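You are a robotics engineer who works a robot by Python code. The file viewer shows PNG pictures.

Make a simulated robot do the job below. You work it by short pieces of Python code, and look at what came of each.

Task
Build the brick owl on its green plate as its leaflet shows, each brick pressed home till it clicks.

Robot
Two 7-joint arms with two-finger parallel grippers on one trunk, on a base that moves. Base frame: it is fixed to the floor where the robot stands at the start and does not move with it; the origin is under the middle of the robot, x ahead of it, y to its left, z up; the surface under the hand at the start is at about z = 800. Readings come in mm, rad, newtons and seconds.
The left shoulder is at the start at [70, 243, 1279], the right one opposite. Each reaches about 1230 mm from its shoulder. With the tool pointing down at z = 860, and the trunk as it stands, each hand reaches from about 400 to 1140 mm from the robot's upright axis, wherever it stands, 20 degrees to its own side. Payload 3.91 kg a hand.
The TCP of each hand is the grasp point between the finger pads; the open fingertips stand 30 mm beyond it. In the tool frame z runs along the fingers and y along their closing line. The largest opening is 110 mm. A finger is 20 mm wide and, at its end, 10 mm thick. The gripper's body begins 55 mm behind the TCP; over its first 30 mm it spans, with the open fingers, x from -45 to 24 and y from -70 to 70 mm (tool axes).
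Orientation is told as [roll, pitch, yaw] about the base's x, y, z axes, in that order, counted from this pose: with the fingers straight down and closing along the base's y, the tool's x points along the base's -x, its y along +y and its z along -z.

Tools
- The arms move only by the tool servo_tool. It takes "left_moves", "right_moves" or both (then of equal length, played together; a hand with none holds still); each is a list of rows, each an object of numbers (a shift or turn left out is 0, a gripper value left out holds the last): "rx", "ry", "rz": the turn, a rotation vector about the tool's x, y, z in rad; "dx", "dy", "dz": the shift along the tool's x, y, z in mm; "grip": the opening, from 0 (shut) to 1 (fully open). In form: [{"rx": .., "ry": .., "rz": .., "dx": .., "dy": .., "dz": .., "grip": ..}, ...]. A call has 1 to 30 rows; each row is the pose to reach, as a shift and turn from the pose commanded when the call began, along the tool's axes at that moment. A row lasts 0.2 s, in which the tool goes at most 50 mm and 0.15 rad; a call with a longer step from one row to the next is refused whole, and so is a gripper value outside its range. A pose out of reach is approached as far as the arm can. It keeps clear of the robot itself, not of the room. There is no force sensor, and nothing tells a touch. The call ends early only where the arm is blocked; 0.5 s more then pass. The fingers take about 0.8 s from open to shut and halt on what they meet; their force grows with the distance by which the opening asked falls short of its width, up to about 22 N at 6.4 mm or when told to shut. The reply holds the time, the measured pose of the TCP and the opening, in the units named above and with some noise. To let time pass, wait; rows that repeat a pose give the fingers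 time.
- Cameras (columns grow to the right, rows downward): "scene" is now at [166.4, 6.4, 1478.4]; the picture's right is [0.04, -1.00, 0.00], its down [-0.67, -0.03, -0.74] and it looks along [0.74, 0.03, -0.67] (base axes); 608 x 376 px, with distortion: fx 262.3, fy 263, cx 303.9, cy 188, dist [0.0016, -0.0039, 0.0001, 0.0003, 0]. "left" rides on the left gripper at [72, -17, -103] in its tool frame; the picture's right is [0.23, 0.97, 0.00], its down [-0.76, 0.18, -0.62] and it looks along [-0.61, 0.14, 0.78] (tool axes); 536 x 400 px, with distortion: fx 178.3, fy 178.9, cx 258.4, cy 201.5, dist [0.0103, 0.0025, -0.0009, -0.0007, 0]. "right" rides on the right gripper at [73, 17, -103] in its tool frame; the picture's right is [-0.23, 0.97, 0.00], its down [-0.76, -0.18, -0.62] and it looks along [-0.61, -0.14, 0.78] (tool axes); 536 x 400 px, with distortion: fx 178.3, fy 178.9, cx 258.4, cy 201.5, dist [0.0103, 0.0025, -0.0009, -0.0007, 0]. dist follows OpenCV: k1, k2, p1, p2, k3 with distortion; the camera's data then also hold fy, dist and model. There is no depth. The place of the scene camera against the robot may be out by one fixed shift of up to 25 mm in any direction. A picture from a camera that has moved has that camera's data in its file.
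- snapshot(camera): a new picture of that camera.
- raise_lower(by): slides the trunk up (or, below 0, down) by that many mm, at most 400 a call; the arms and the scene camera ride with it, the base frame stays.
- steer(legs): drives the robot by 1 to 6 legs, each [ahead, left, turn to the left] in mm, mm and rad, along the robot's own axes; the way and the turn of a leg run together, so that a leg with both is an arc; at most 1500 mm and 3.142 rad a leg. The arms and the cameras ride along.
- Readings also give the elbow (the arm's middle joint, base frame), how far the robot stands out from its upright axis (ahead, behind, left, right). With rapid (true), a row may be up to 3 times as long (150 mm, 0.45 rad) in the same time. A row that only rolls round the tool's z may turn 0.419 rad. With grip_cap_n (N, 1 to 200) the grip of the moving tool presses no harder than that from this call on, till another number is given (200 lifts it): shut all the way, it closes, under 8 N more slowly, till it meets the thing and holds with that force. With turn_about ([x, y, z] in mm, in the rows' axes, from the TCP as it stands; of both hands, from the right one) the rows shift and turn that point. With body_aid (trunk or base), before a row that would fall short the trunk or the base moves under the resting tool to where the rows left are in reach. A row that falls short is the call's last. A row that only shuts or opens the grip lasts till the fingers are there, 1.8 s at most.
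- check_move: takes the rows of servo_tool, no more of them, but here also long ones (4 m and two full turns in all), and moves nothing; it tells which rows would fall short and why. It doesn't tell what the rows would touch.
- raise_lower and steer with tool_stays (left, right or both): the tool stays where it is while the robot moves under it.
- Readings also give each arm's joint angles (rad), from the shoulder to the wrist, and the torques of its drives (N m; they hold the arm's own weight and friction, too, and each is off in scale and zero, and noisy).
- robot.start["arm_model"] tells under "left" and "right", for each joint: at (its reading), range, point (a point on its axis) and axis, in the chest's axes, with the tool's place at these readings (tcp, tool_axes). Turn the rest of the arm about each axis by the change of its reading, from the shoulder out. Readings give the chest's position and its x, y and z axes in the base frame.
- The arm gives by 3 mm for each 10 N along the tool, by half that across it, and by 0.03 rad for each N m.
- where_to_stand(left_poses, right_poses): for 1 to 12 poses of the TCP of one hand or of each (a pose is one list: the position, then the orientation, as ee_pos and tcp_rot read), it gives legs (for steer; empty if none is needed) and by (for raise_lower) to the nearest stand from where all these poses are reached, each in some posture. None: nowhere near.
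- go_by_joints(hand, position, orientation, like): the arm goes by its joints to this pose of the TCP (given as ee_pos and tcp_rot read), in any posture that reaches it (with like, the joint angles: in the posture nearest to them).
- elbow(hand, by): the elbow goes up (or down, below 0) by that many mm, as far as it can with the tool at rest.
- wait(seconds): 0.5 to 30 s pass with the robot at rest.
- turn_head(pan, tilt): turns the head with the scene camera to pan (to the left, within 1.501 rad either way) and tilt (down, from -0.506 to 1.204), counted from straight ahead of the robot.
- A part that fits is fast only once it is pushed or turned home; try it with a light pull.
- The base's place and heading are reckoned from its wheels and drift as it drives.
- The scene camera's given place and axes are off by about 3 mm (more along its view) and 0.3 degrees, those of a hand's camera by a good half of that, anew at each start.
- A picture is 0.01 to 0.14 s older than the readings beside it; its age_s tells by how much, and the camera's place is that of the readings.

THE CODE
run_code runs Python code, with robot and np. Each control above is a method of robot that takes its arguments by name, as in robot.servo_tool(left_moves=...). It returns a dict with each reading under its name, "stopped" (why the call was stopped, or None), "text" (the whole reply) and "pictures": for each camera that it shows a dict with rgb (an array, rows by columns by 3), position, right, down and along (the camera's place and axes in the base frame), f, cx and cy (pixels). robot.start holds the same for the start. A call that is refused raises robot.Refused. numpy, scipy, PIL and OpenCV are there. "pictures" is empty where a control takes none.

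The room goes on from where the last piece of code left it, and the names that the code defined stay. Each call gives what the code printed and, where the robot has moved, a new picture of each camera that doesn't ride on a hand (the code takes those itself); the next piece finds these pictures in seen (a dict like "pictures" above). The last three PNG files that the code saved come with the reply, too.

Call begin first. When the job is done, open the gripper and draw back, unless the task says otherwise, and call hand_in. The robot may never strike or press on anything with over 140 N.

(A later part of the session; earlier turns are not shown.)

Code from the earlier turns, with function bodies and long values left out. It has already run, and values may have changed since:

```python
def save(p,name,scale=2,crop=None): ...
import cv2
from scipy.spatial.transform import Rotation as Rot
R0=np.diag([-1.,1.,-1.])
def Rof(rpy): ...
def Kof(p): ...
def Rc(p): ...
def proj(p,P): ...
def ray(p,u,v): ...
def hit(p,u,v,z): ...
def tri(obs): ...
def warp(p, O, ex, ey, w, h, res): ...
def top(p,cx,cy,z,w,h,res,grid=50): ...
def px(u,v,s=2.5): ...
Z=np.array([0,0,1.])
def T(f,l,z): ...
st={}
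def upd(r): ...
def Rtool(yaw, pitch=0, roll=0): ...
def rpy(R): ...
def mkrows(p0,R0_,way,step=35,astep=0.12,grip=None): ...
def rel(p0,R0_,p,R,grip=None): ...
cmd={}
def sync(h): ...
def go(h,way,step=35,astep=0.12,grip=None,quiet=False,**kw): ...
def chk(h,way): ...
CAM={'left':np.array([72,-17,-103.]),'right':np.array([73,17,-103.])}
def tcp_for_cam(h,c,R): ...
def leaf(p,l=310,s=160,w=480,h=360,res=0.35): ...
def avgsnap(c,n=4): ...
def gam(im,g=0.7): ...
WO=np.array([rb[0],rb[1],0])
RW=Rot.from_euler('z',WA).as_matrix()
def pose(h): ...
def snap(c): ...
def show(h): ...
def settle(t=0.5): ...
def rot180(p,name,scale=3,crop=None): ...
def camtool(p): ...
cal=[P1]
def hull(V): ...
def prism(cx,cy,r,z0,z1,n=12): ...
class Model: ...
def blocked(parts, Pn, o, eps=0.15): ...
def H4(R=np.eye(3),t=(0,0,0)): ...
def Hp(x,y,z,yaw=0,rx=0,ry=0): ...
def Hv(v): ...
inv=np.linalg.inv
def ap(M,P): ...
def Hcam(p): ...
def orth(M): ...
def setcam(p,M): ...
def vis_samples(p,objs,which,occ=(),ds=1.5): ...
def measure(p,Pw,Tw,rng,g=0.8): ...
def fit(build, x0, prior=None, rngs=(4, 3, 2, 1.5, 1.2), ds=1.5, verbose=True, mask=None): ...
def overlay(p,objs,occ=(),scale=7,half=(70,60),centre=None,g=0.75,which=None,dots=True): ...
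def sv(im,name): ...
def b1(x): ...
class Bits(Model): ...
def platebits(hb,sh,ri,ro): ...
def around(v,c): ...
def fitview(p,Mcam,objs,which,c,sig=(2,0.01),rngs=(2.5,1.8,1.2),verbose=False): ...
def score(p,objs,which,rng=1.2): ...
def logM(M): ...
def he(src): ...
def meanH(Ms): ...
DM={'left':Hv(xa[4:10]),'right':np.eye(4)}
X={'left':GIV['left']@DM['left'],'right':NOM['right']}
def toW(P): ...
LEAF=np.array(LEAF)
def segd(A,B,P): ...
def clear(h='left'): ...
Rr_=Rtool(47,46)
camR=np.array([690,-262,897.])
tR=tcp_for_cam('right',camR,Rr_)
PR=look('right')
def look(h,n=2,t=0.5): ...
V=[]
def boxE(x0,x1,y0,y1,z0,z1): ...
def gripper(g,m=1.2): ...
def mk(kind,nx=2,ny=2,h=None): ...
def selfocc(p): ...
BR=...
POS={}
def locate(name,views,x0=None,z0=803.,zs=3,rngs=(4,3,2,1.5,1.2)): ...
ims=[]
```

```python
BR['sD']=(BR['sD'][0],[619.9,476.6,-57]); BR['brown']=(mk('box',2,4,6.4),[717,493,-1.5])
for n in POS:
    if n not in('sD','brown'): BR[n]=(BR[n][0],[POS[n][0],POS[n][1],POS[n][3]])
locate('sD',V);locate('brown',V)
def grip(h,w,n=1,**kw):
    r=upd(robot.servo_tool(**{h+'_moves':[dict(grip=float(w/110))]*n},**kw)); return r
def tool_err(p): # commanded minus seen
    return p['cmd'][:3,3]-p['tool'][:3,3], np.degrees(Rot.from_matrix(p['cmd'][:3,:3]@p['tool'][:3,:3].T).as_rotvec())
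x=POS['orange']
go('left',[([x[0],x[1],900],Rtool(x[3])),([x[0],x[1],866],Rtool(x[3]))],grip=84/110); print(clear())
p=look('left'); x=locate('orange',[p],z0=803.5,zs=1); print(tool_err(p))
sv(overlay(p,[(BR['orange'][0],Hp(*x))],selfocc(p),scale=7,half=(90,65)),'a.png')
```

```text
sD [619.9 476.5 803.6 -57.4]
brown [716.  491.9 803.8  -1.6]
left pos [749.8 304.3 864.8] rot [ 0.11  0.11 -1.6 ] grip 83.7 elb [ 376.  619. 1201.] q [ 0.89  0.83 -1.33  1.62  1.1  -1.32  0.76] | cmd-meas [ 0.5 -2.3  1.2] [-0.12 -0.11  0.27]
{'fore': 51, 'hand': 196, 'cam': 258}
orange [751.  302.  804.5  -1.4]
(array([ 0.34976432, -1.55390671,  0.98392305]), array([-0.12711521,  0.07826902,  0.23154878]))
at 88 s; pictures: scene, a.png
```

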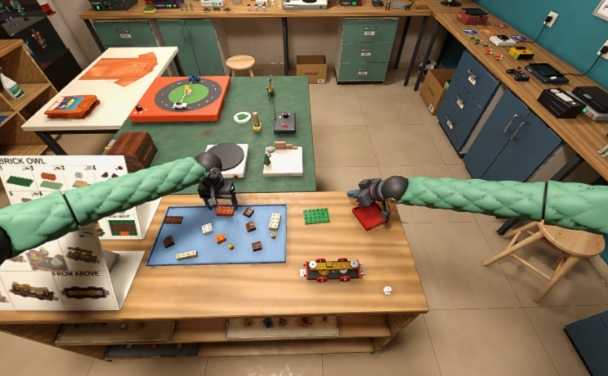

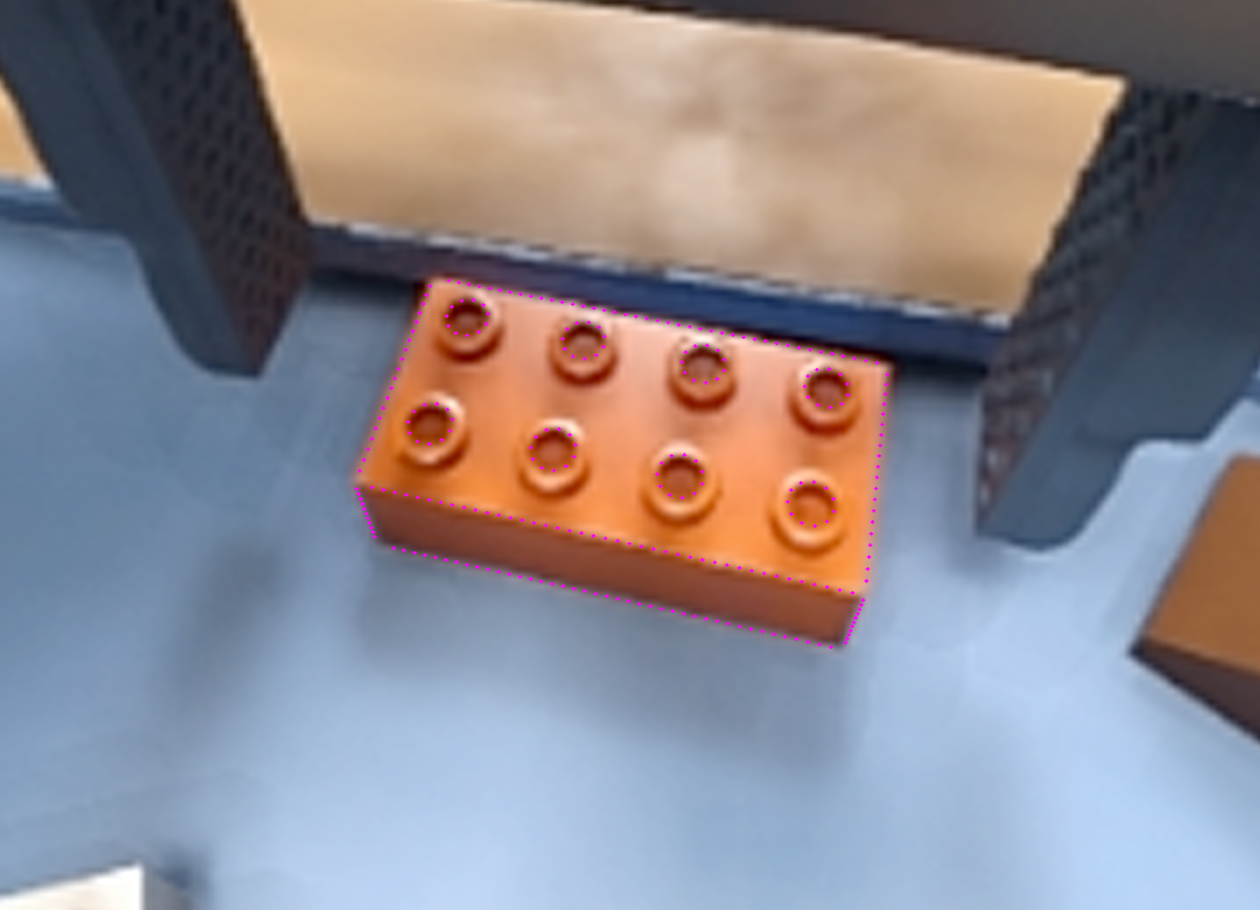

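```python
def target_cmd(p,Mtool):
    # commanded pose which should put the tool at Mtool, given the offset seen in picture p
    d=p['cmd'][:3,3]-p['tool'][:3,3]; dR=p['cmd'][:3,:3]@p['tool'][:3,:3].T
    return Mtool[:3,3]+d, dR@Mtool[:3,:3]
pos,R=target_cmd(p,H4(Rtool(x[3]),[x[0],x[1],x[2]+36.5]))
go('left',[(pos,R)],step=10)
pa=look('left'); xa_=locate('orange',[pa],x0=x[[0,1,3]],z0=x[2],zs=1)
def relpose(p,M):
    # brick pose in a flipped tool frame (z up, x away from camera), origin at the fingertips
    Mt=p['tool']@H4(R0,[0,0,30]); D=inv(Mt)@M
    return np.r_[D[:3,3],Rot.from_matrix(D[:3,:3]).as_euler('xyz',degrees=True)].round(2)
print(relpose(pa,Hp(*xa_)))
grip('left',0); show('left')
pb_=look('left'); xb_=locate('orange',[pb_],x0=x[[0,1,3]],z0=x[2],zs=1); print(relpose(pb_,Hp(*xb_)))
go('left',[(pos+[0,0,60],R)],step=15)
pc=look('left'); 
G=inv(Hcam(pb_))@Hp(*xb_)
sv(np.hstack([overlay(pb_,[(BR['orange'][0],Hp(*xb_))],selfocc(pb_),scale=5,half=(70,60)),overlay(pc,[(BR['orange'][0],Hcam(pc)@G)],selfocc(pc),scale=5,half=(70,60))]),'a.png')
```

```text
left pos [750.1 302.4 841.1] rot [ 0.29  0.11 -1.09] grip 83.7 elb [ 383.  613. 1193.] q [ 0.88  0.82 -1.35  1.58  1.09 -1.29  0.77] | cmd-meas [ 1.2 -2.   0.9] [-0.42 -0.03 -0.06]
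orange [751.  303.  804.4  -1.4]
[ 0.47  0.51 -7.34 -0.16 -0.08 -0.23]
left pos [749.9 301.1 840.7] rot [ 0.11  0.29 -1.09] grip 62.5 elb [ 382.  610. 1190.] q [ 0.88  0.82 -1.35  1.58  1.09 -1.29  0.76] | cmd-meas [ 1.4 -0.6  1.3] [-0.25 -0.21 -0.06]
orange [749.7 300.8 804.8  -1.3]
[ 0.56 -0.54 -6.14 -0.13 -0.36 -0.19]
left pos [750.8 303.1 901.2] rot [ 0.11  0.29 -1.09] grip 62.5 elb [ 381.  629. 1218.] q [ 0.92  0.85 -1.31  1.67  1.12 -1.37  0.78] | cmd-meas [ 0.5 -2.7  0.8] [-0.25 -0.21 -0.06]
at 93 s; pictures: scene, a.png
```

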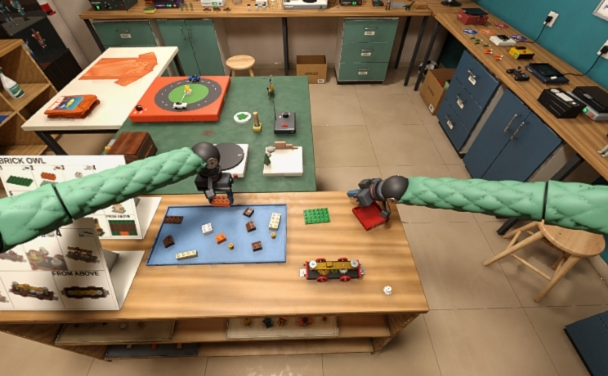

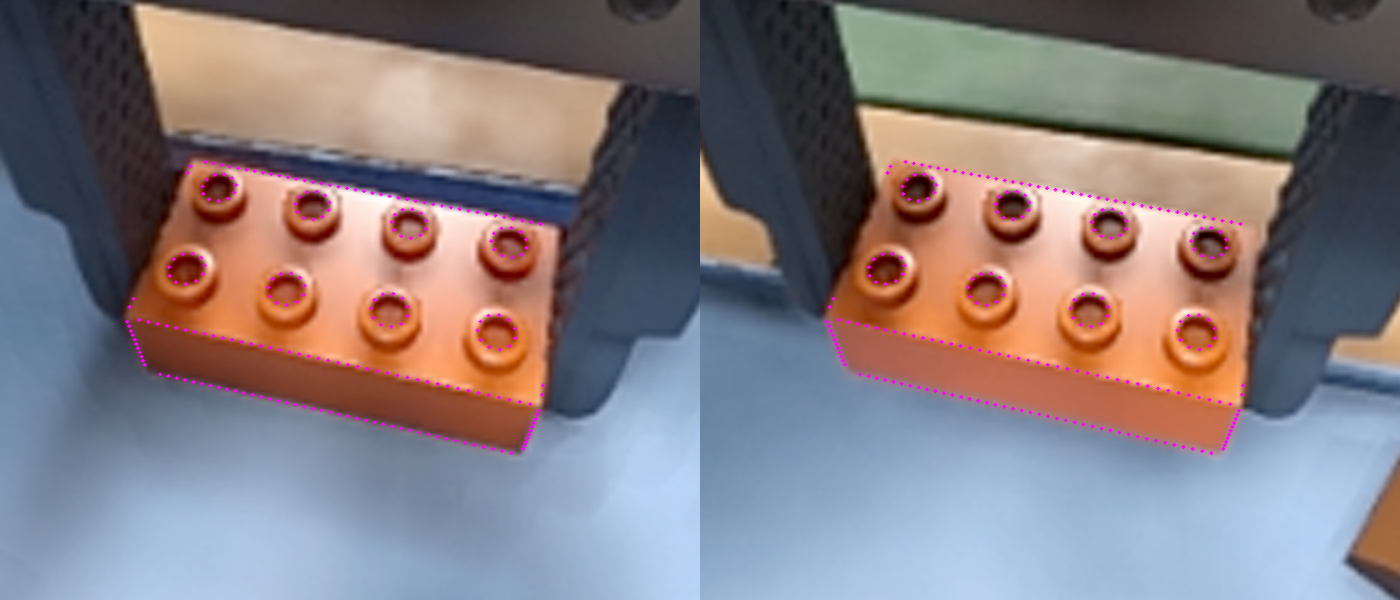

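```python
plate=mk('box',4,6,6.4)
STRUCT=[(plate,Hp(0,0,-6.4))]
W={'plate':Hp(738,-45,805.8,7.0)}
HELD={'m':BR['orange'][0],'G':inv(X['left'])@X['left']@G}   # pose in the left camera frame
def eul(M): return np.r_[M[:3,3],Rot.from_matrix(M[:3,:3]).as_euler('xyz',degrees=True)]
CR={'fix':np.eye(4)}
def both(held=True,useR=True,rngs=(4,3,2,1.5,1.2),gs=(0.7,0.7),draw=True,name='a.png',half=(70,60),extra=(),pics=None,cz=None):
    if pics is None:
        pL=look('left',3); pR=look('right',3,0.5) if useR else None
    else: pL,pR=pics
    Pi=inv(W['plate']); c=np.array([0,0,10.])
    CL=Pi@Hcam(pL); CRr=Pi@Hcam(pR)@CR['fix'] if useR else None
    S_=STRUCT+list(extra)
    def b(x):
        cl=around(x[:6],c)@CL; objs=list(S_)
        if held: objs=objs+[(HELD['m'],cl@HELD['G']@Hv(x[12:18]))]
        occ=[(gripper(pL['grip']),cl@inv(X['left']))]
        out=[(setcam(pL,cl),objs,list(range(len(objs))),occ)]
        if useR: out.append((setcam(pR,around(x[6:12],c)@CRr),objs,list(range(len(objs))),occ))
        return out
    for p_ in (pL,pR):
        if p_ is not None and 'fl' not in p_: p_['fl']=255*(p_['rgb'].astype(np.float32)/255)**0.8
    pr=lambda x:np.r_[x[:2]/3,x[2]/0.7,x[3:5]/0.002,x[5]/0.03,x[6:8]/3,x[8]/1.5,x[9:11]/0.004,x[11]/0.03,x[12:15]/gs[0],x[15:18]/np.radians(gs[1])]*2
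    x=fit(b,np.zeros(18),prior=pr,rngs=rngs,verbose=False)
    B=b(x); cl=Hcam(B[0][0])
    out=dict(B=B,x=x,pL=pL,pR=pR,cl=cl,tool=cl@inv(X['left']),plate=Hcam(pL)@inv(cl))
    e=eul(out['plate']); print('plate',e.round(2),'tool in plate',eul(out['tool']@H4(R0,[0,0,30])).round(2))
    if held:
        out['brick']=B[0][1][-1][1]; print('brick in plate',eul(out['brick']).round(2),'dG',x[12:15].round(2),np.degrees(x[15:18]).round(2))
    if useR: print('dR',x[6:9].round(2),np.degrees(x[9:12]).round(2))
    if draw:
        cz_=cz if cz is not None else (out['brick'][2,3] if held else S_[-1][1][2,3])
        cen=[0,0,cz_]
        ims=[np.hstack([overlay(q,o,oc,scale=5,half=half,centre=cen,dots=d) for q,o,w,oc in B]) for d in (True,False)]
        sv(np.vstack(ims),name)
    return out
def upd_plate(o,a=1.0):
    e=eul(o['plate']); W['plate']=Hp(e[0],e[1],W['plate'][2,3],e[5])
    if o['pR'] is not None: CR['fix']=inv(Hcam(o['pR']))@W['plate']@Hcam(o['B'][1][0])
def tool_for(Mb): # tool pose (world) that puts the held brick at Mb (plate frame)
    return W['plate']@Mb@inv(HELD['G'])@inv(X['left'])
Mt=tool_for(Hp(0,0,20))
go('left',[(Mt[:3,3]+[0,0,60],Mt[:3,:3]),(Mt[:3,3],Mt[:3,:3])],step=30)
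o=both(rngs=(5,4,3,2,1.5,1.2))
```

```text
left pos [737.7 -46.6 860.4] rot [0.29 0.34 7.28] grip 62.5 elb [ 490.  391. 1128.] q [ 0.92  0.34 -1.39  1.5   0.96 -1.47  1.25] | cmd-meas [-0.1  2.   1.5] [-0.15 -0.   -0.09]
plate [ 7.3849e+02 -4.5630e+01  8.0630e+02 -2.0000e-02 -2.0000e-02  5.8200e+00] tool in plate [-1.25  0.   24.32  0.32  0.41  1.44]
brick in plate [-0.87 -0.33 18.28  0.73 -0.03  1.59] dG [-0.14  0.17  0.11] [ 0.54 -0.08  0.33]
dR [-1.57 -2.6  -0.93] [-0.07 -0.06  1.33]
at 97 s; pictures: scene, a.png
```

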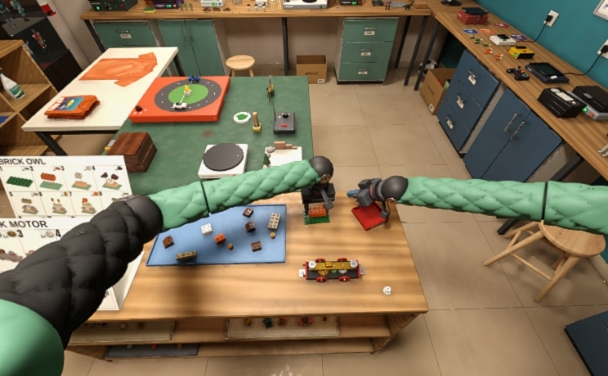

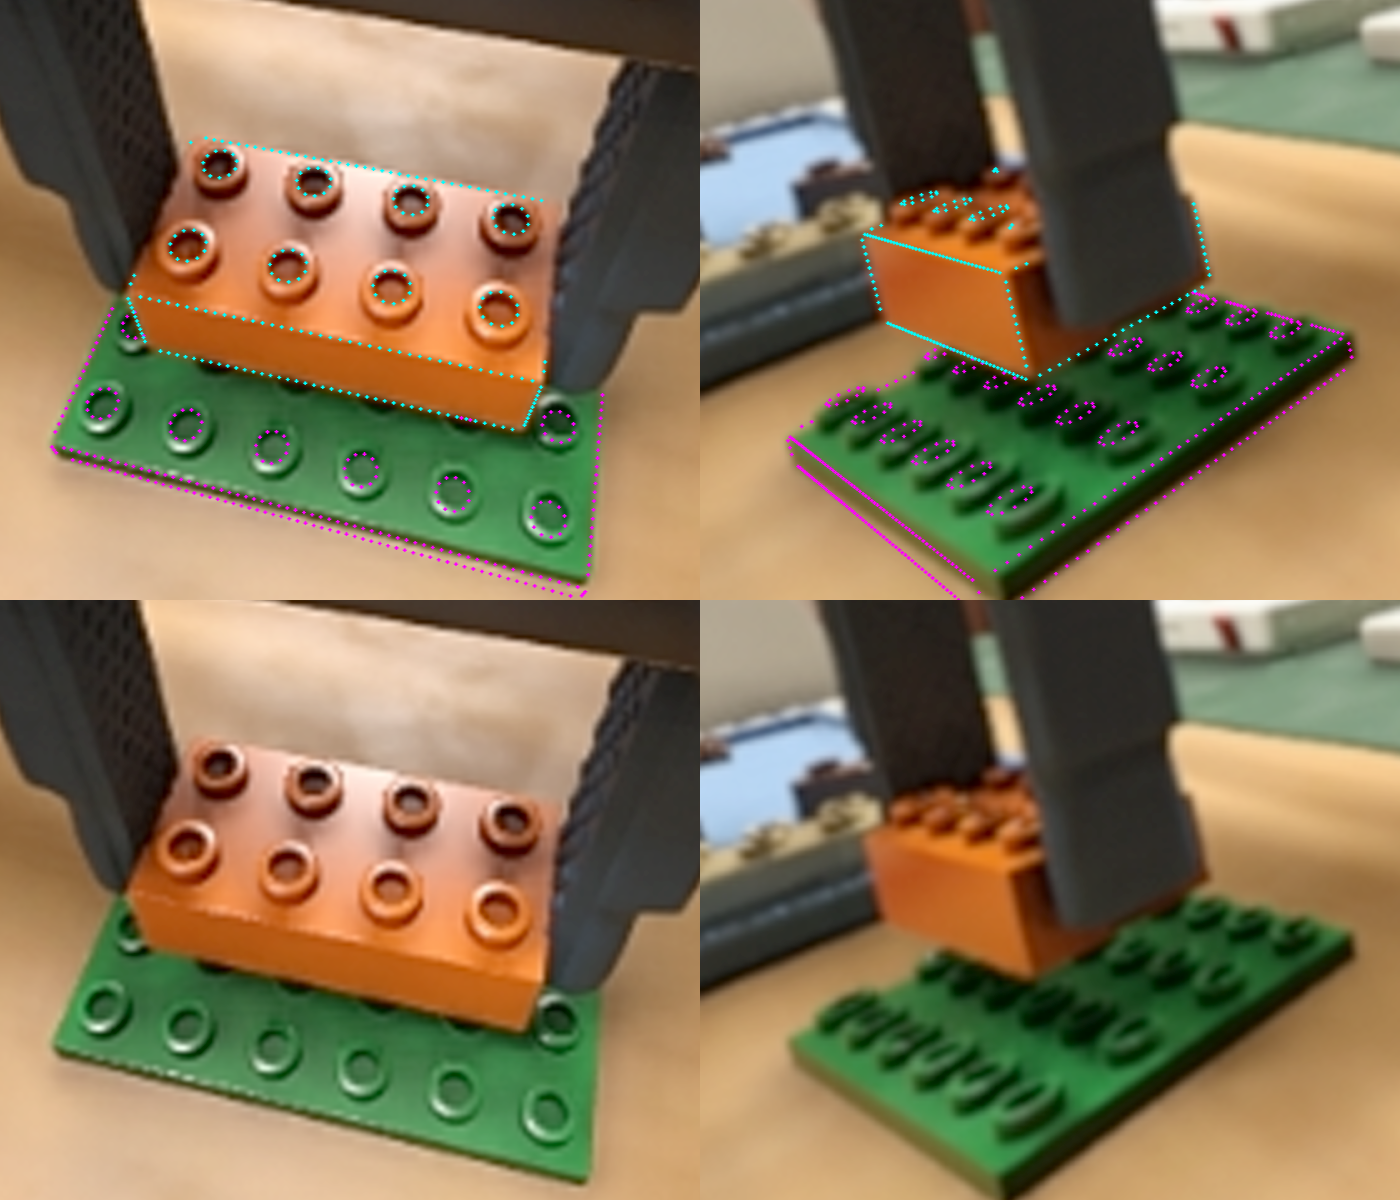

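```python
Pi=inv(W['plate'])
ims=[]
for hb in (3.2,4.0,4.8,5.6,6.4):
    m=mk('box',4,6,hb); objs=[(m,Hp(0,0,-hb))]
    row=[]
    for p in (PR,cal[9],cal[1]):
        C=Pi@orth(Hcam(p))@(DM['left'] if p is not PR else np.eye(4))
        q,xx=fitview(p,C,objs,[0],[0,0,0],sig=(3,0.005),rngs=(4,3,2,1.5,1.2))
        (Pn,e,w,n),=score(q,objs,[0],1.5); body=Pn[:,2]<hb+0.1
        row.append((np.round(np.sum((w*np.minimum(np.abs(e),0.8))[body])/w[body].sum(),3),xx[:3].round(1),np.degrees(xx[5]).round(2)))
        if p is PR and hb in(4.0,4.8): ims.append(overlay(q,objs,scale=10,half=(65,40),centre=[0,0,0]))
    print(hb,row)
sv(np.vstack(ims),'a.png')
```

```text
3.2 [(np.float64(0.324), array([-0.3,  0.8, -0. ]), np.float64(-0.19)), (np.float64(0.203), array([ 0.6,  0.6, -0.7]), np.float64(-0.03)), (np.float64(0.303), array([ 0.2,  0.2, -0.5]), np.float64(0.15))]
4.0 [(np.float64(0.417), array([-0.2,  0.2, -0.9]), np.float64(-0.03)), (np.float64(0.215), array([ 0.6,  0.6, -0.7]), np.float64(-0.01)), (np.float64(0.21), array([-0. ,  0.2, -0.4]), np.float64(0.03))]
4.8 [(np.float64(0.247), array([-1.1, -1.8, -0. ]), np.float64(-0.28)), (np.float64(0.198), array([ 0.6,  0.6, -0.7]), np.float64(-0.01)), (np.float64(0.145), array([-0.1,  0.2, -0.3]), np.float64(0.03))]
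5.6 [(np.float64(0.159), array([-1.7, -4. ,  0.8]), np.float64(-0.21)), (np.float64(0.203), array([ 0.6,  0.6, -0.7]), np.float64(-0.02)), (np.float64(0.147), array([-0.3,  0.2, -0.2]), np.float64(0.01))]
6.4 [(np.float64(0.306), array([ 2.3,  2.4, -2.5]), np.float64(-0.01)), (np.float64(0.222), array([ 0.6,  0.6, -0.7]), np.float64(-0.02)), (np.float64(0.199), array([-0.4,  0.2, -0.1]), np.float64(-0.02))]
at 97 s; pictures: a.png
```

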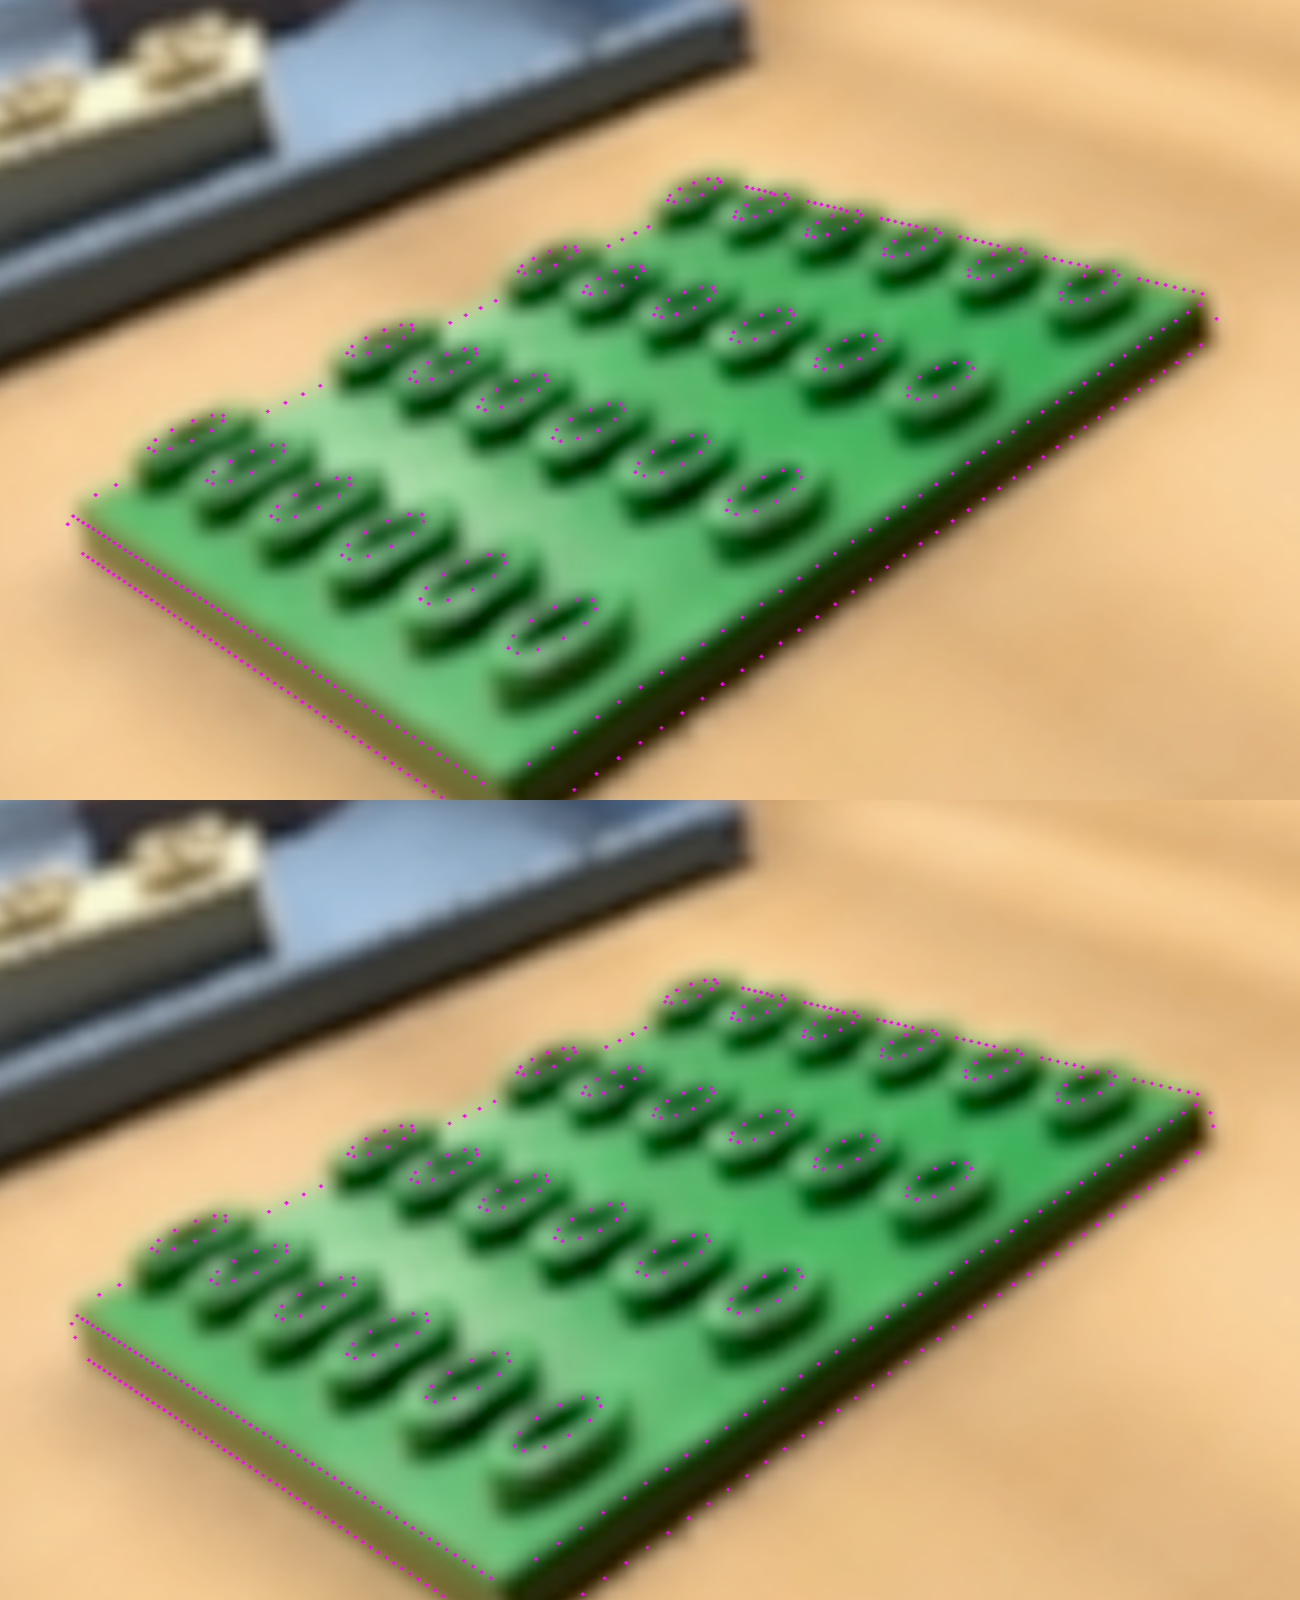

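```python
def vis_samples(p,objs,which,occ=(),ds=1.5):
    o=np.array(p['position']);out=[]
    for k in which:
        m,M=objs[k];om=ap(inv(M),o);Pn,Tn,W_=m.samples(om,ds)
        d=om-Pn;el=d[:,2]/np.linalg.norm(d,axis=1)
        ok=~((W_<0.9)&(el<0.6))
        Pn,Tn,W_=Pn[ok],Tn[ok],W_[ok];Pw=ap(M,Pn);ok=np.ones(len(Pn),bool)
        for j,(m2,M2) in enumerate(list(objs)+list(occ)):
            Mi=inv(M2);i=np.where(ok)[0]
            if len(i): ok[i]&=~blocked(m2.parts,ap(Mi,Pw[i]),ap(Mi,o))
        uv=proj(p,Pw);ok&=(uv[:,0]>4)&(uv[:,0]<p['rgb'].shape[1]-5)&(uv[:,1]>4)&(uv[:,1]<p['rgb'].shape[0]-5)
        out.append((Pn[ok],Tn[ok],W_[ok]))
    return out
def gradscore(p,Pw,Tw,W_,cap=30):
    uv=proj(p,Pw);t=proj(p,Pw+Tw*0.1)-uv;t/=np.linalg.norm(t,axis=1,keepdims=True)+1e-9;n=np.stack([-t[:,1],t[:,0]],1)
    q=np.stack([uv+n*0.6,uv-n*0.6],1).astype(np.float32)
    v=cv2.remap(p['fl'],q[...,0],q[...,1],cv2.INTER_LINEAR);g=np.linalg.norm(v[:,0]-v[:,1],axis=1)
    return np.sum(W_*g/(g+cap))
def coarse(p,objs,which,occ,axes,c,rng=3.,yaws=(0,),step=0.6):
    # motion of the objects (translation along axes, yaw about c) that fits the edges best
    sm=vis_samples(p,objs,which,occ)
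    Pw=np.vstack([ap(objs[k][1],s_[0]) for k,s_ in zip(which,sm)]);Tw=np.vstack([s_[1]@objs[k][1][:3,:3].T for k,s_ in zip(which,sm)]);W_=np.concatenate([s_[2] for s_ in sm])
    best=(-1,None)
    for yw in yaws:
        for a in np.arange(-rng,rng+.01,step):
            for b in np.arange(-rng,rng+.01,step):
                v=np.r_[a*np.array(axes[0])+b*np.array(axes[1]),0,0,np.radians(yw)];M=around(v,c)
                s_=gradscore(p,ap(M,Pw),Tw@M[:3,:3].T,W_)*(1-0.002*(a*a+b*b)-0.002*yw*yw)
                if s_>best[0]: best=(s_,M)
    return best[1]
def unaround(M,c):
    C=H4(t=c);return logM(inv(C)@M@C)
def both(held=True,useR=True,rngs=(1.8,1.4,1.1),gs=(0.7,0.7),draw=True,name='a.png',half=(70,60),extra=(),pics=None,cz=None,crng=3,yaws=(-1,0,1),quiet=False):
    if pics is None:
        pL=look('left',3); pR=look('right',3,0.5) if useR else None
    else: pL,pR=pics
    Pi=inv(W['plate']); c=np.array([0,0,10.])
    CL=Pi@Hcam(pL); CRr=Pi@Hcam(pR)@CR['fix'] if useR else None
    S_=STRUCT+list(extra)
    def b(x):
        cl=around(x[:6],c)@CL; objs=list(S_)
        if held: objs=objs+[(HELD['m'],cl@HELD['G']@Hv(x[12:18]))]
        occ=[(gripper(pL['grip']),cl@inv(X['left']))]
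        out=[(setcam(pL,cl),objs,list(range(len(objs))),occ)]
        if useR: out.append((setcam(pR,around(x[6:12],c)@CRr),objs,list(range(len(objs))),occ))
        return out
    for p_ in (pL,pR):
        if p_ is not None and 'fl' not in p_: p_['fl']=255*(p_['rgb'].astype(np.float32)/255)**0.8
    x0=np.zeros(18);ws=list(range(len(S_)))
    q,ob,w,oc=b(x0)[0]; Mc=coarse(q,ob,ws,oc,([1,0,0],[0,1,0]),c,crng,yaws); x0[:6]=unaround(inv(Mc),c)
    if useR:
        q,ob,w,oc=b(x0)[1]; hz=np.cross(Z,q['position']);hz/=np.linalg.norm(hz)
        yw=-np.degrees(x0[5])
        Mc=coarse(q,ob,ws,oc,(hz,Z),c,crng,(0,yw) if abs(yw)>.1 else (0,)); x0[6:12]=unaround(inv(Mc),c)
    pr=lambda x:np.r_[x[:2]/3,x[2]/0.7,x[3:5]/0.002,x[5]/0.03,x[6:8]/1.5,x[8]/1.5,x[9:11]/0.004,(x[11]-x[5])/0.005,x[12:15]/gs[0],x[15:18]/np.radians(gs[1])]*2
    x=fit(b,x0,prior=pr,rngs=rngs,verbose=False)
    B=b(x); cl=Hcam(B[0][0])
    out=dict(B=B,x=x,pL=pL,pR=pR,cl=cl,tool=cl@inv(X['left']),plate=Hcam(pL)@inv(cl))
    np.set_printoptions(suppress=True,linewidth=200)
    e=eul(out['plate']); s_='plate %s tip %s'%(e[[0,1,2,5]].round(1),eul(out['tool']@H4(R0,[0,0,30])).round(1))
    if useR: s_+=' dR %s %s'%(x[6:9].round(1),np.degrees(x[9:12]).round(1))
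    if held:
        out['brick']=B[0][1][-1][1]; s_+='\n   BRICK %s dG %s %s'%(eul(out['brick']).round(2),x[12:15].round(2),np.degrees(x[15:18]).round(2))
    if not quiet: print(s_)
    if draw:
        cz_=cz if cz is not None else (out['brick'][2,3] if held else S_[-1][1][2,3])
        cen=[0,0,cz_]
        ims=[np.hstack([overlay(q,o,oc,scale=4.5,half=half,centre=cen,dots=d) for q,o,w,oc in B]) for d in (True,False)]
        sv(np.vstack(ims),name)
    return out
plate=mk('box',4,6,5.8); STRUCT=[(plate,Hp(0,0,-5.8))]
o=both(pics=(o['pL'],o['pR']))
```

```text
plate [739.1 -45.3 806.2   7. ] tip [-1.9 -0.3 24.4  0.3  0.4  0.2] dR [-2.7 -2.9 -0.1] [ 0.  -0.1 -0.2]
   BRICK [-1.71 -0.66 18.61  0.49  0.12  0.35] dG [-0.31  0.1   0.34] [0.33 0.07 0.31]
at 97 s; pictures: a.png
```

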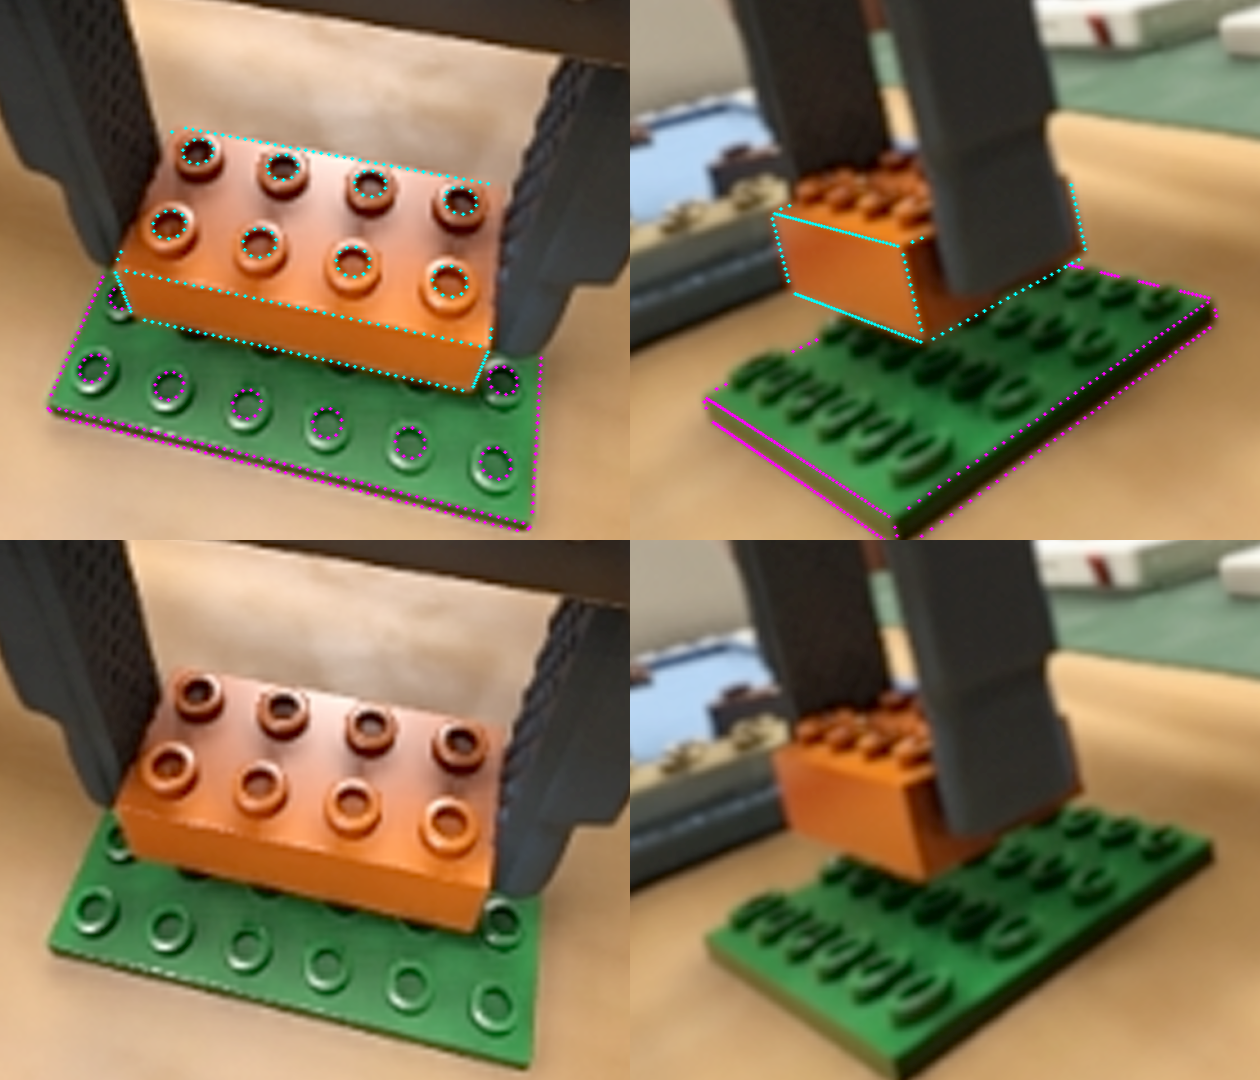

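```python
def correct(o,Mb,tilt=0.5,gain=1.0,step=6,yawgain=1.0):
    Pw=W['plate']; cur=o['brick']
    d=Pw[:3,:3]@(Mb[:3,3]-cur[:3,3])*gain
    rv=Rot.from_matrix(Mb[:3,:3]@cur[:3,:3].T).as_rotvec()*[tilt,tilt,yawgain]
    dR=Rot.from_rotvec(Pw[:3,:3]@rv).as_matrix()
    p,R=cmd['left']; lever=Pw[:3,:3]@(o['tool'][:3,3]-cur[:3,3])
    return go('left',[(p+d+dR@lever-lever,dR@R)],step=step,quiet=True)
upd_plate(o)
correct(o,Hp(0,0,7.5)); o=both(draw=False,crng=1.8)
correct(o,Hp(0,0,6.5),tilt=0.3); o=both(crng=1.8); show('left')
```

```text
plate [738.4 -44.7 806.1   6.9] tip [ 0.2  2.  13.   0.3  0.5 -0.3] dR [-0.3 -1.6  0.7] [-0.  0. -0.]
   BRICK [ 0.44  1.51  7.16  0.3  -0.05 -0.29] dG [-0.24 -0.02  0.32] [ 0.13 -0.21  0.17]
plate [737.9 -44.8 805.8   7. ] tip [-0.   0.8 12.3 -0.1  0.6  0.2] dR [-0.2 -0.7  0.4] [-0.  -0.1 -0. ]
   BRICK [ 0.22  0.25  6.58 -0.11  0.15  0.29] dG [-0.26 -0.04  0.39] [ 0.13 -0.13  0.23]
left pos [738.1 -43.9 848.2] rot [-0.06  0.63  7.22] grip 62.5 elb [ 485.  387. 1125.] q [ 0.91  0.34 -1.4   1.48  0.96 -1.45  1.24] | cmd-meas [ 0.9 -1.2  2. ] [-0.11 -0.33 -0.1 ]
at 101 s; pictures: scene, a.png
```

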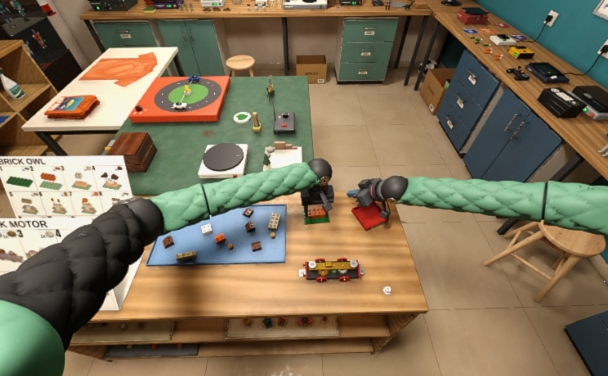

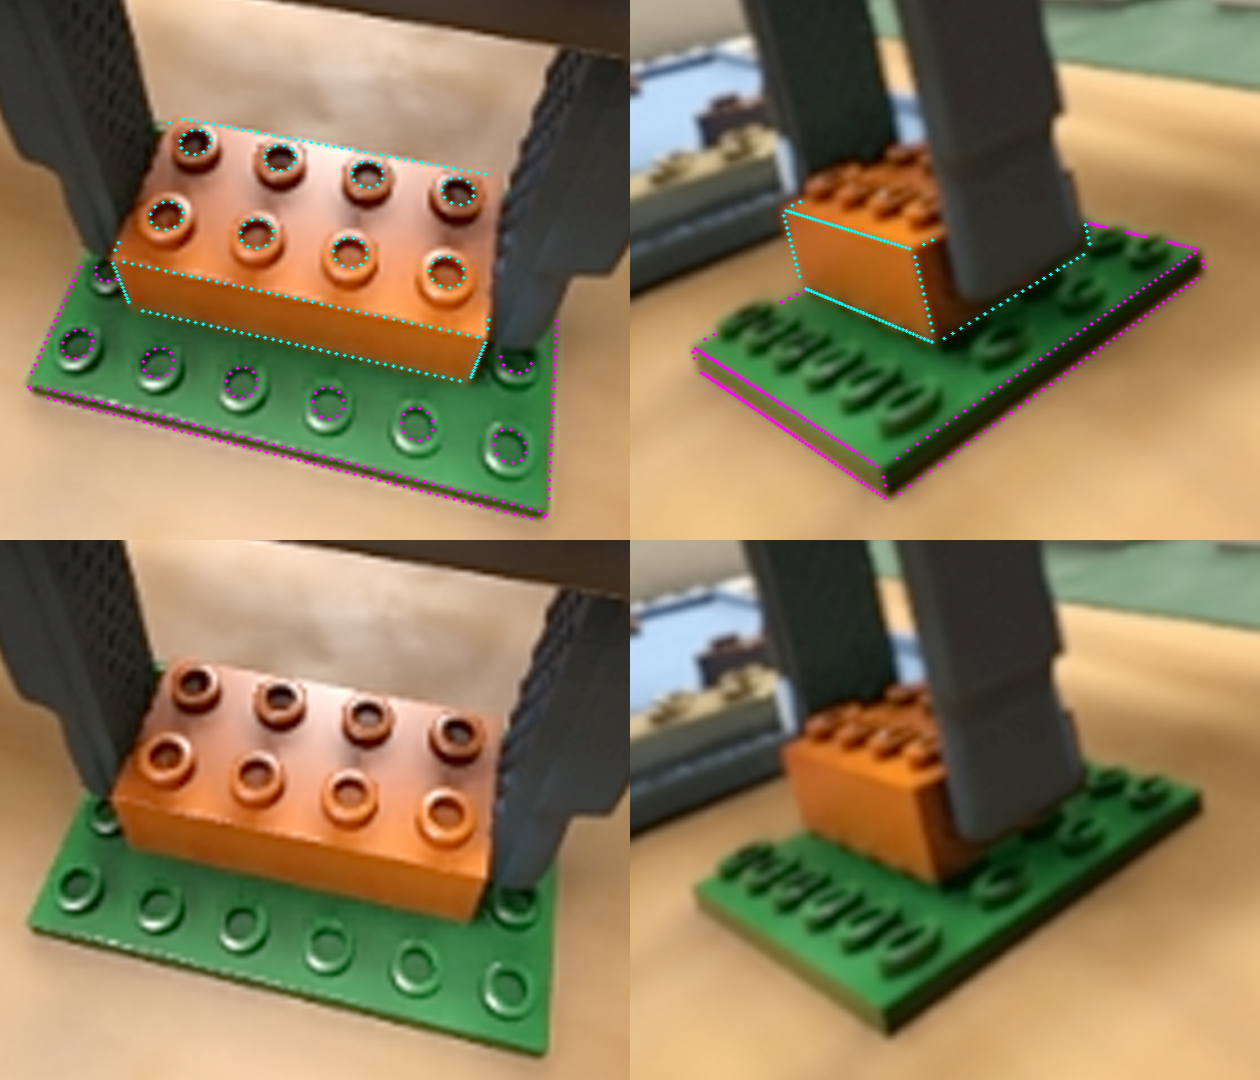

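```python
def down(dz,step=1.5,dxy=(0,0)):
    p,R=cmd['left']; return go('left',[(p+[dxy[0],dxy[1],-dz],R)],step=step,quiet=True)
def lag(): return (cmd['left'][0]-pose('left')[0]).round(1), st['left_joint torques']
correct(o,Hp(0,0,3.5),tilt=0,step=1.5); o=both(draw=False,crng=1.2); print(lag())
for k in range(3):
    down(2.5); o=both(draw=(k==2),crng=1.2,gs=(1.5,1)); print(lag())
```

```text
plate [738.2 -44.2 806.5   6.7] tip [-0.2  0.6  9.6 -0.1  0.2  0.1] dR [ 0.3 -1.2  0.5] [-0.  -0.1  0.3]
   BRICK [ 0.12  0.03  3.64 -0.13 -0.24  0.15] dG [-0.2  -0.    0.22] [ 0.16 -0.06  0.25]
(array([ 0.8, -2. ,  1.3]), [44.57, -0.38, 13.26, 8.92, -0.46, -0.5, -0.06])
plate [738.3 -44.2 806.4   6.7] tip [-0.2  0.6  9.3 -0.1  0.2  0.1] dR [ 0.3 -1.2  0.5] [-0.  -0.1  0.3]
   BRICK [ 0.08  0.03  3.46 -0.05 -0.21  0.22] dG [-0.25  0.01  0.3 ] [ 0.23 -0.03  0.31]
(array([ 0.8, -2. , -0.9]), [41.96, 0.84, 11.16, 6.18, -0.58, 0.05, -0.22])
plate [738.4 -43.8 806.3   6.7] tip [-0.2  0.5  9.  -0.   0.3  0.1] dR [ 0.3 -1.   0.4] [ 0.  -0.1  0.3]
   BRICK [ 0.08  0.    3.17 -0.03 -0.04  0.16] dG [-0.25  0.    0.28] [0.15 0.01 0.27]
(array([ 0.7, -1.9, -3.2]), [38.37, 0.23, 10.12, 5.11, -0.46, 0.42, -0.08])
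plate [738.7 -45.  806.    6.7] tip [-0.1  0.5  8.7 -0.   0.3  0.1] dR [ 0.2 -0.7  0.4] [-0.  -0.1  0.3]
   BRICK [0.09 0.   2.9  0.01 0.01 0.22] dG [-0.3   0.    0.37] [0.17 0.03 0.32]
(array([-0. ,  0.2, -4.6]), [36.72, 1.18, 7.27, 3.67, -0.68, 0.33, -0.22])
at 108 s; pictures: scene, a.png
```

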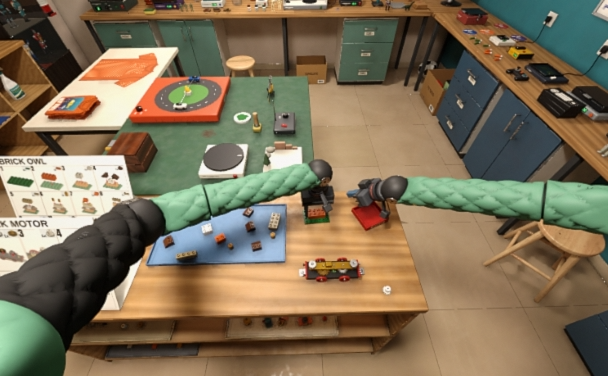

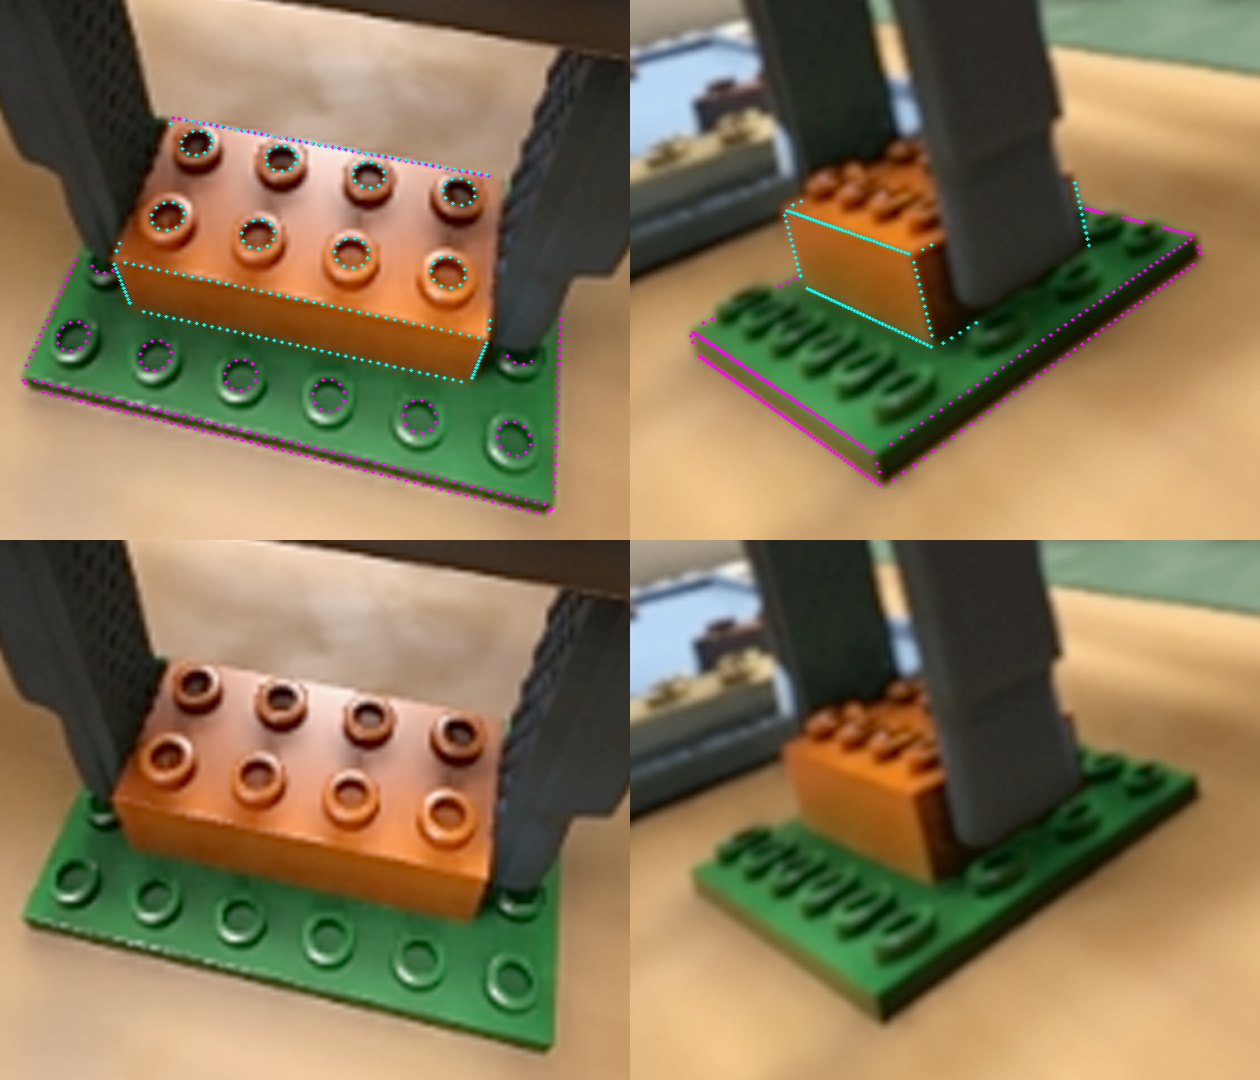

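```python
for k in range(4):
    down(2.5); o=both(draw=True,crng=1.8,gs=(1.5,1)); print(lag())
    if o['brick'][2,3]<0.7: break
```

```text
plate [738.4 -45.2 806.    6.7] tip [-0.2  0.5  6.  -0.1  0.2  0.1] dR [ 0.1 -1.   0.4] [-0.  -0.1  0.3]
   BRICK [ 0.29 -0.02  0.35 -0.03 -0.66  0.12] dG [-0.05 -0.01  0.45] [ 0.15 -0.55  0.22]
(array([ 0.5, -1.1, -4.3]), [35.12, 1.11, 8.97, 4.31, 0.02, 0.22, -0.29])
at 110 s; pictures: scene, a.png
```

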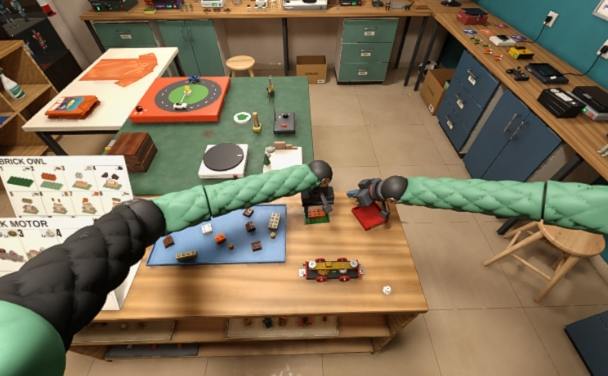

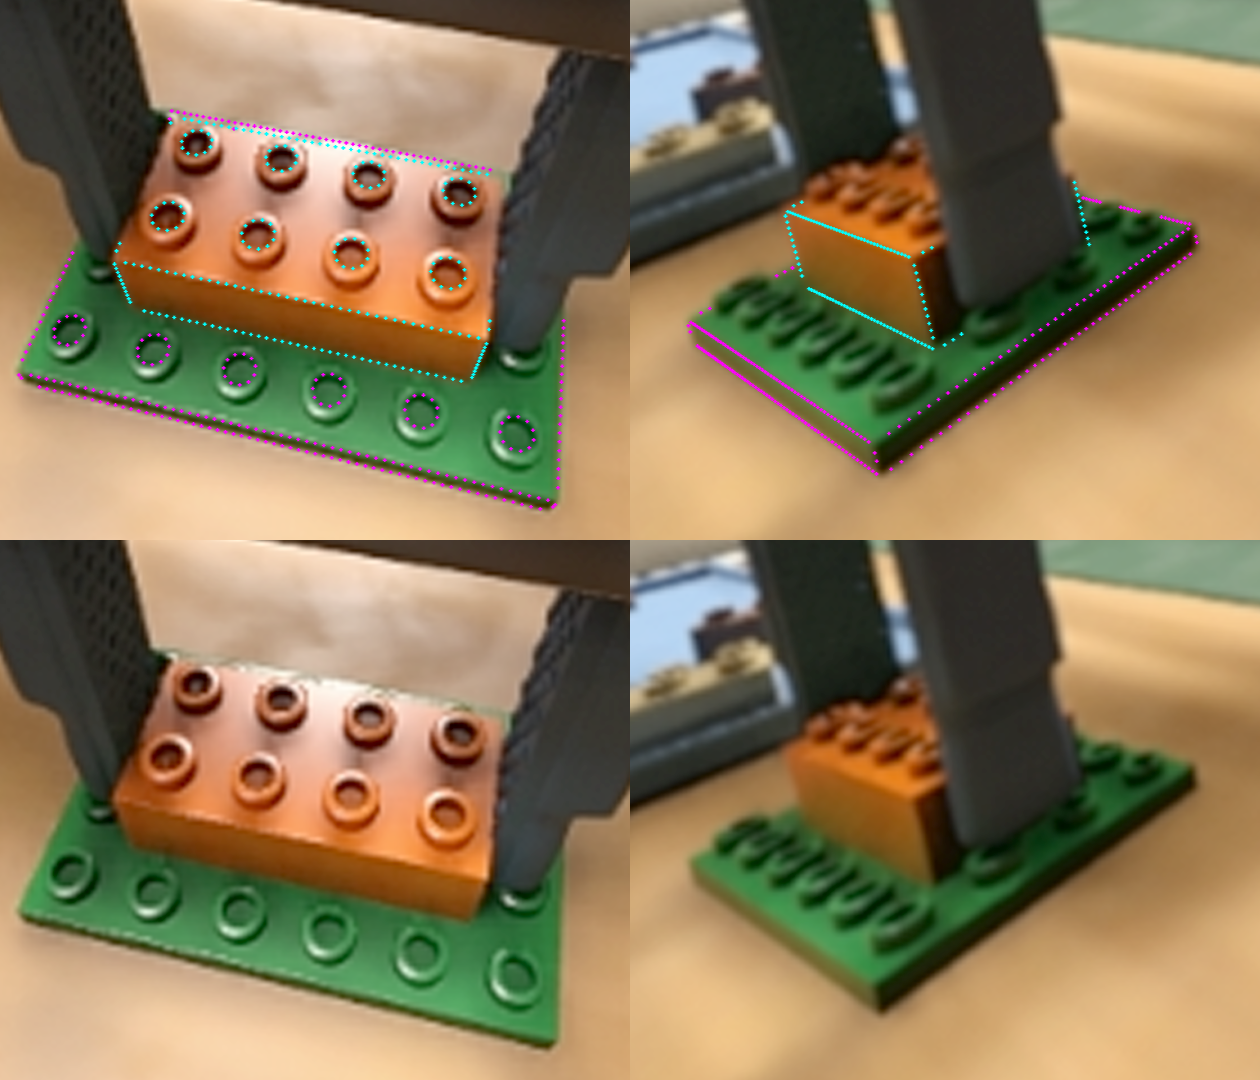

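```python
down(3); o=both(draw=False,crng=1.2,gs=(1.5,1)); print(lag())
l=lag()[0][2]
down(l-1.7-3,step=2.5)
Wsave=W['plate'].copy(); W['plate']=Hp(0,0,3)@Wsave
o=both(crng=2.4,gs=(1.5,1)); print(lag())
W['plate']=Wsave
```

```text
plate [738.4 -45.1 806.    6.7] tip [-0.2  0.5  5.7 -0.1  0.2  0.1] dR [ 0.1 -0.3  0.9] [-0.1 -0.1  0.4]
   BRICK [ 0.3  -0.04  0.41  0.08 -0.62  0.05] dG [-0.09  0.02  0.9 ] [ 0.28 -0.44  0.15]
(array([ 0.5, -1.1, -6.8]), [30.8, 1.24, 5.91, 1.93, -0.25, 0.59, -0.18])
plate [738.  -45.3 807.8   6.7] tip [-0.1  0.5  5.4 -0.   0.3  0.1] dR [2.2 0.3 3. ] [-0.1 -0.1  0.4]
   BRICK [ 0.25 -0.1   0.33 -0.02 -0.51  0.12] dG [-0.19 -0.07  1.09] [ 0.12 -0.48  0.19]
(array([ 0.2, -0.3,  2.7]), [45.28, -0.47, 13.27, 7.32, -0.07, -0.24, -0.11])
at 114 s; pictures: scene, a.png
```

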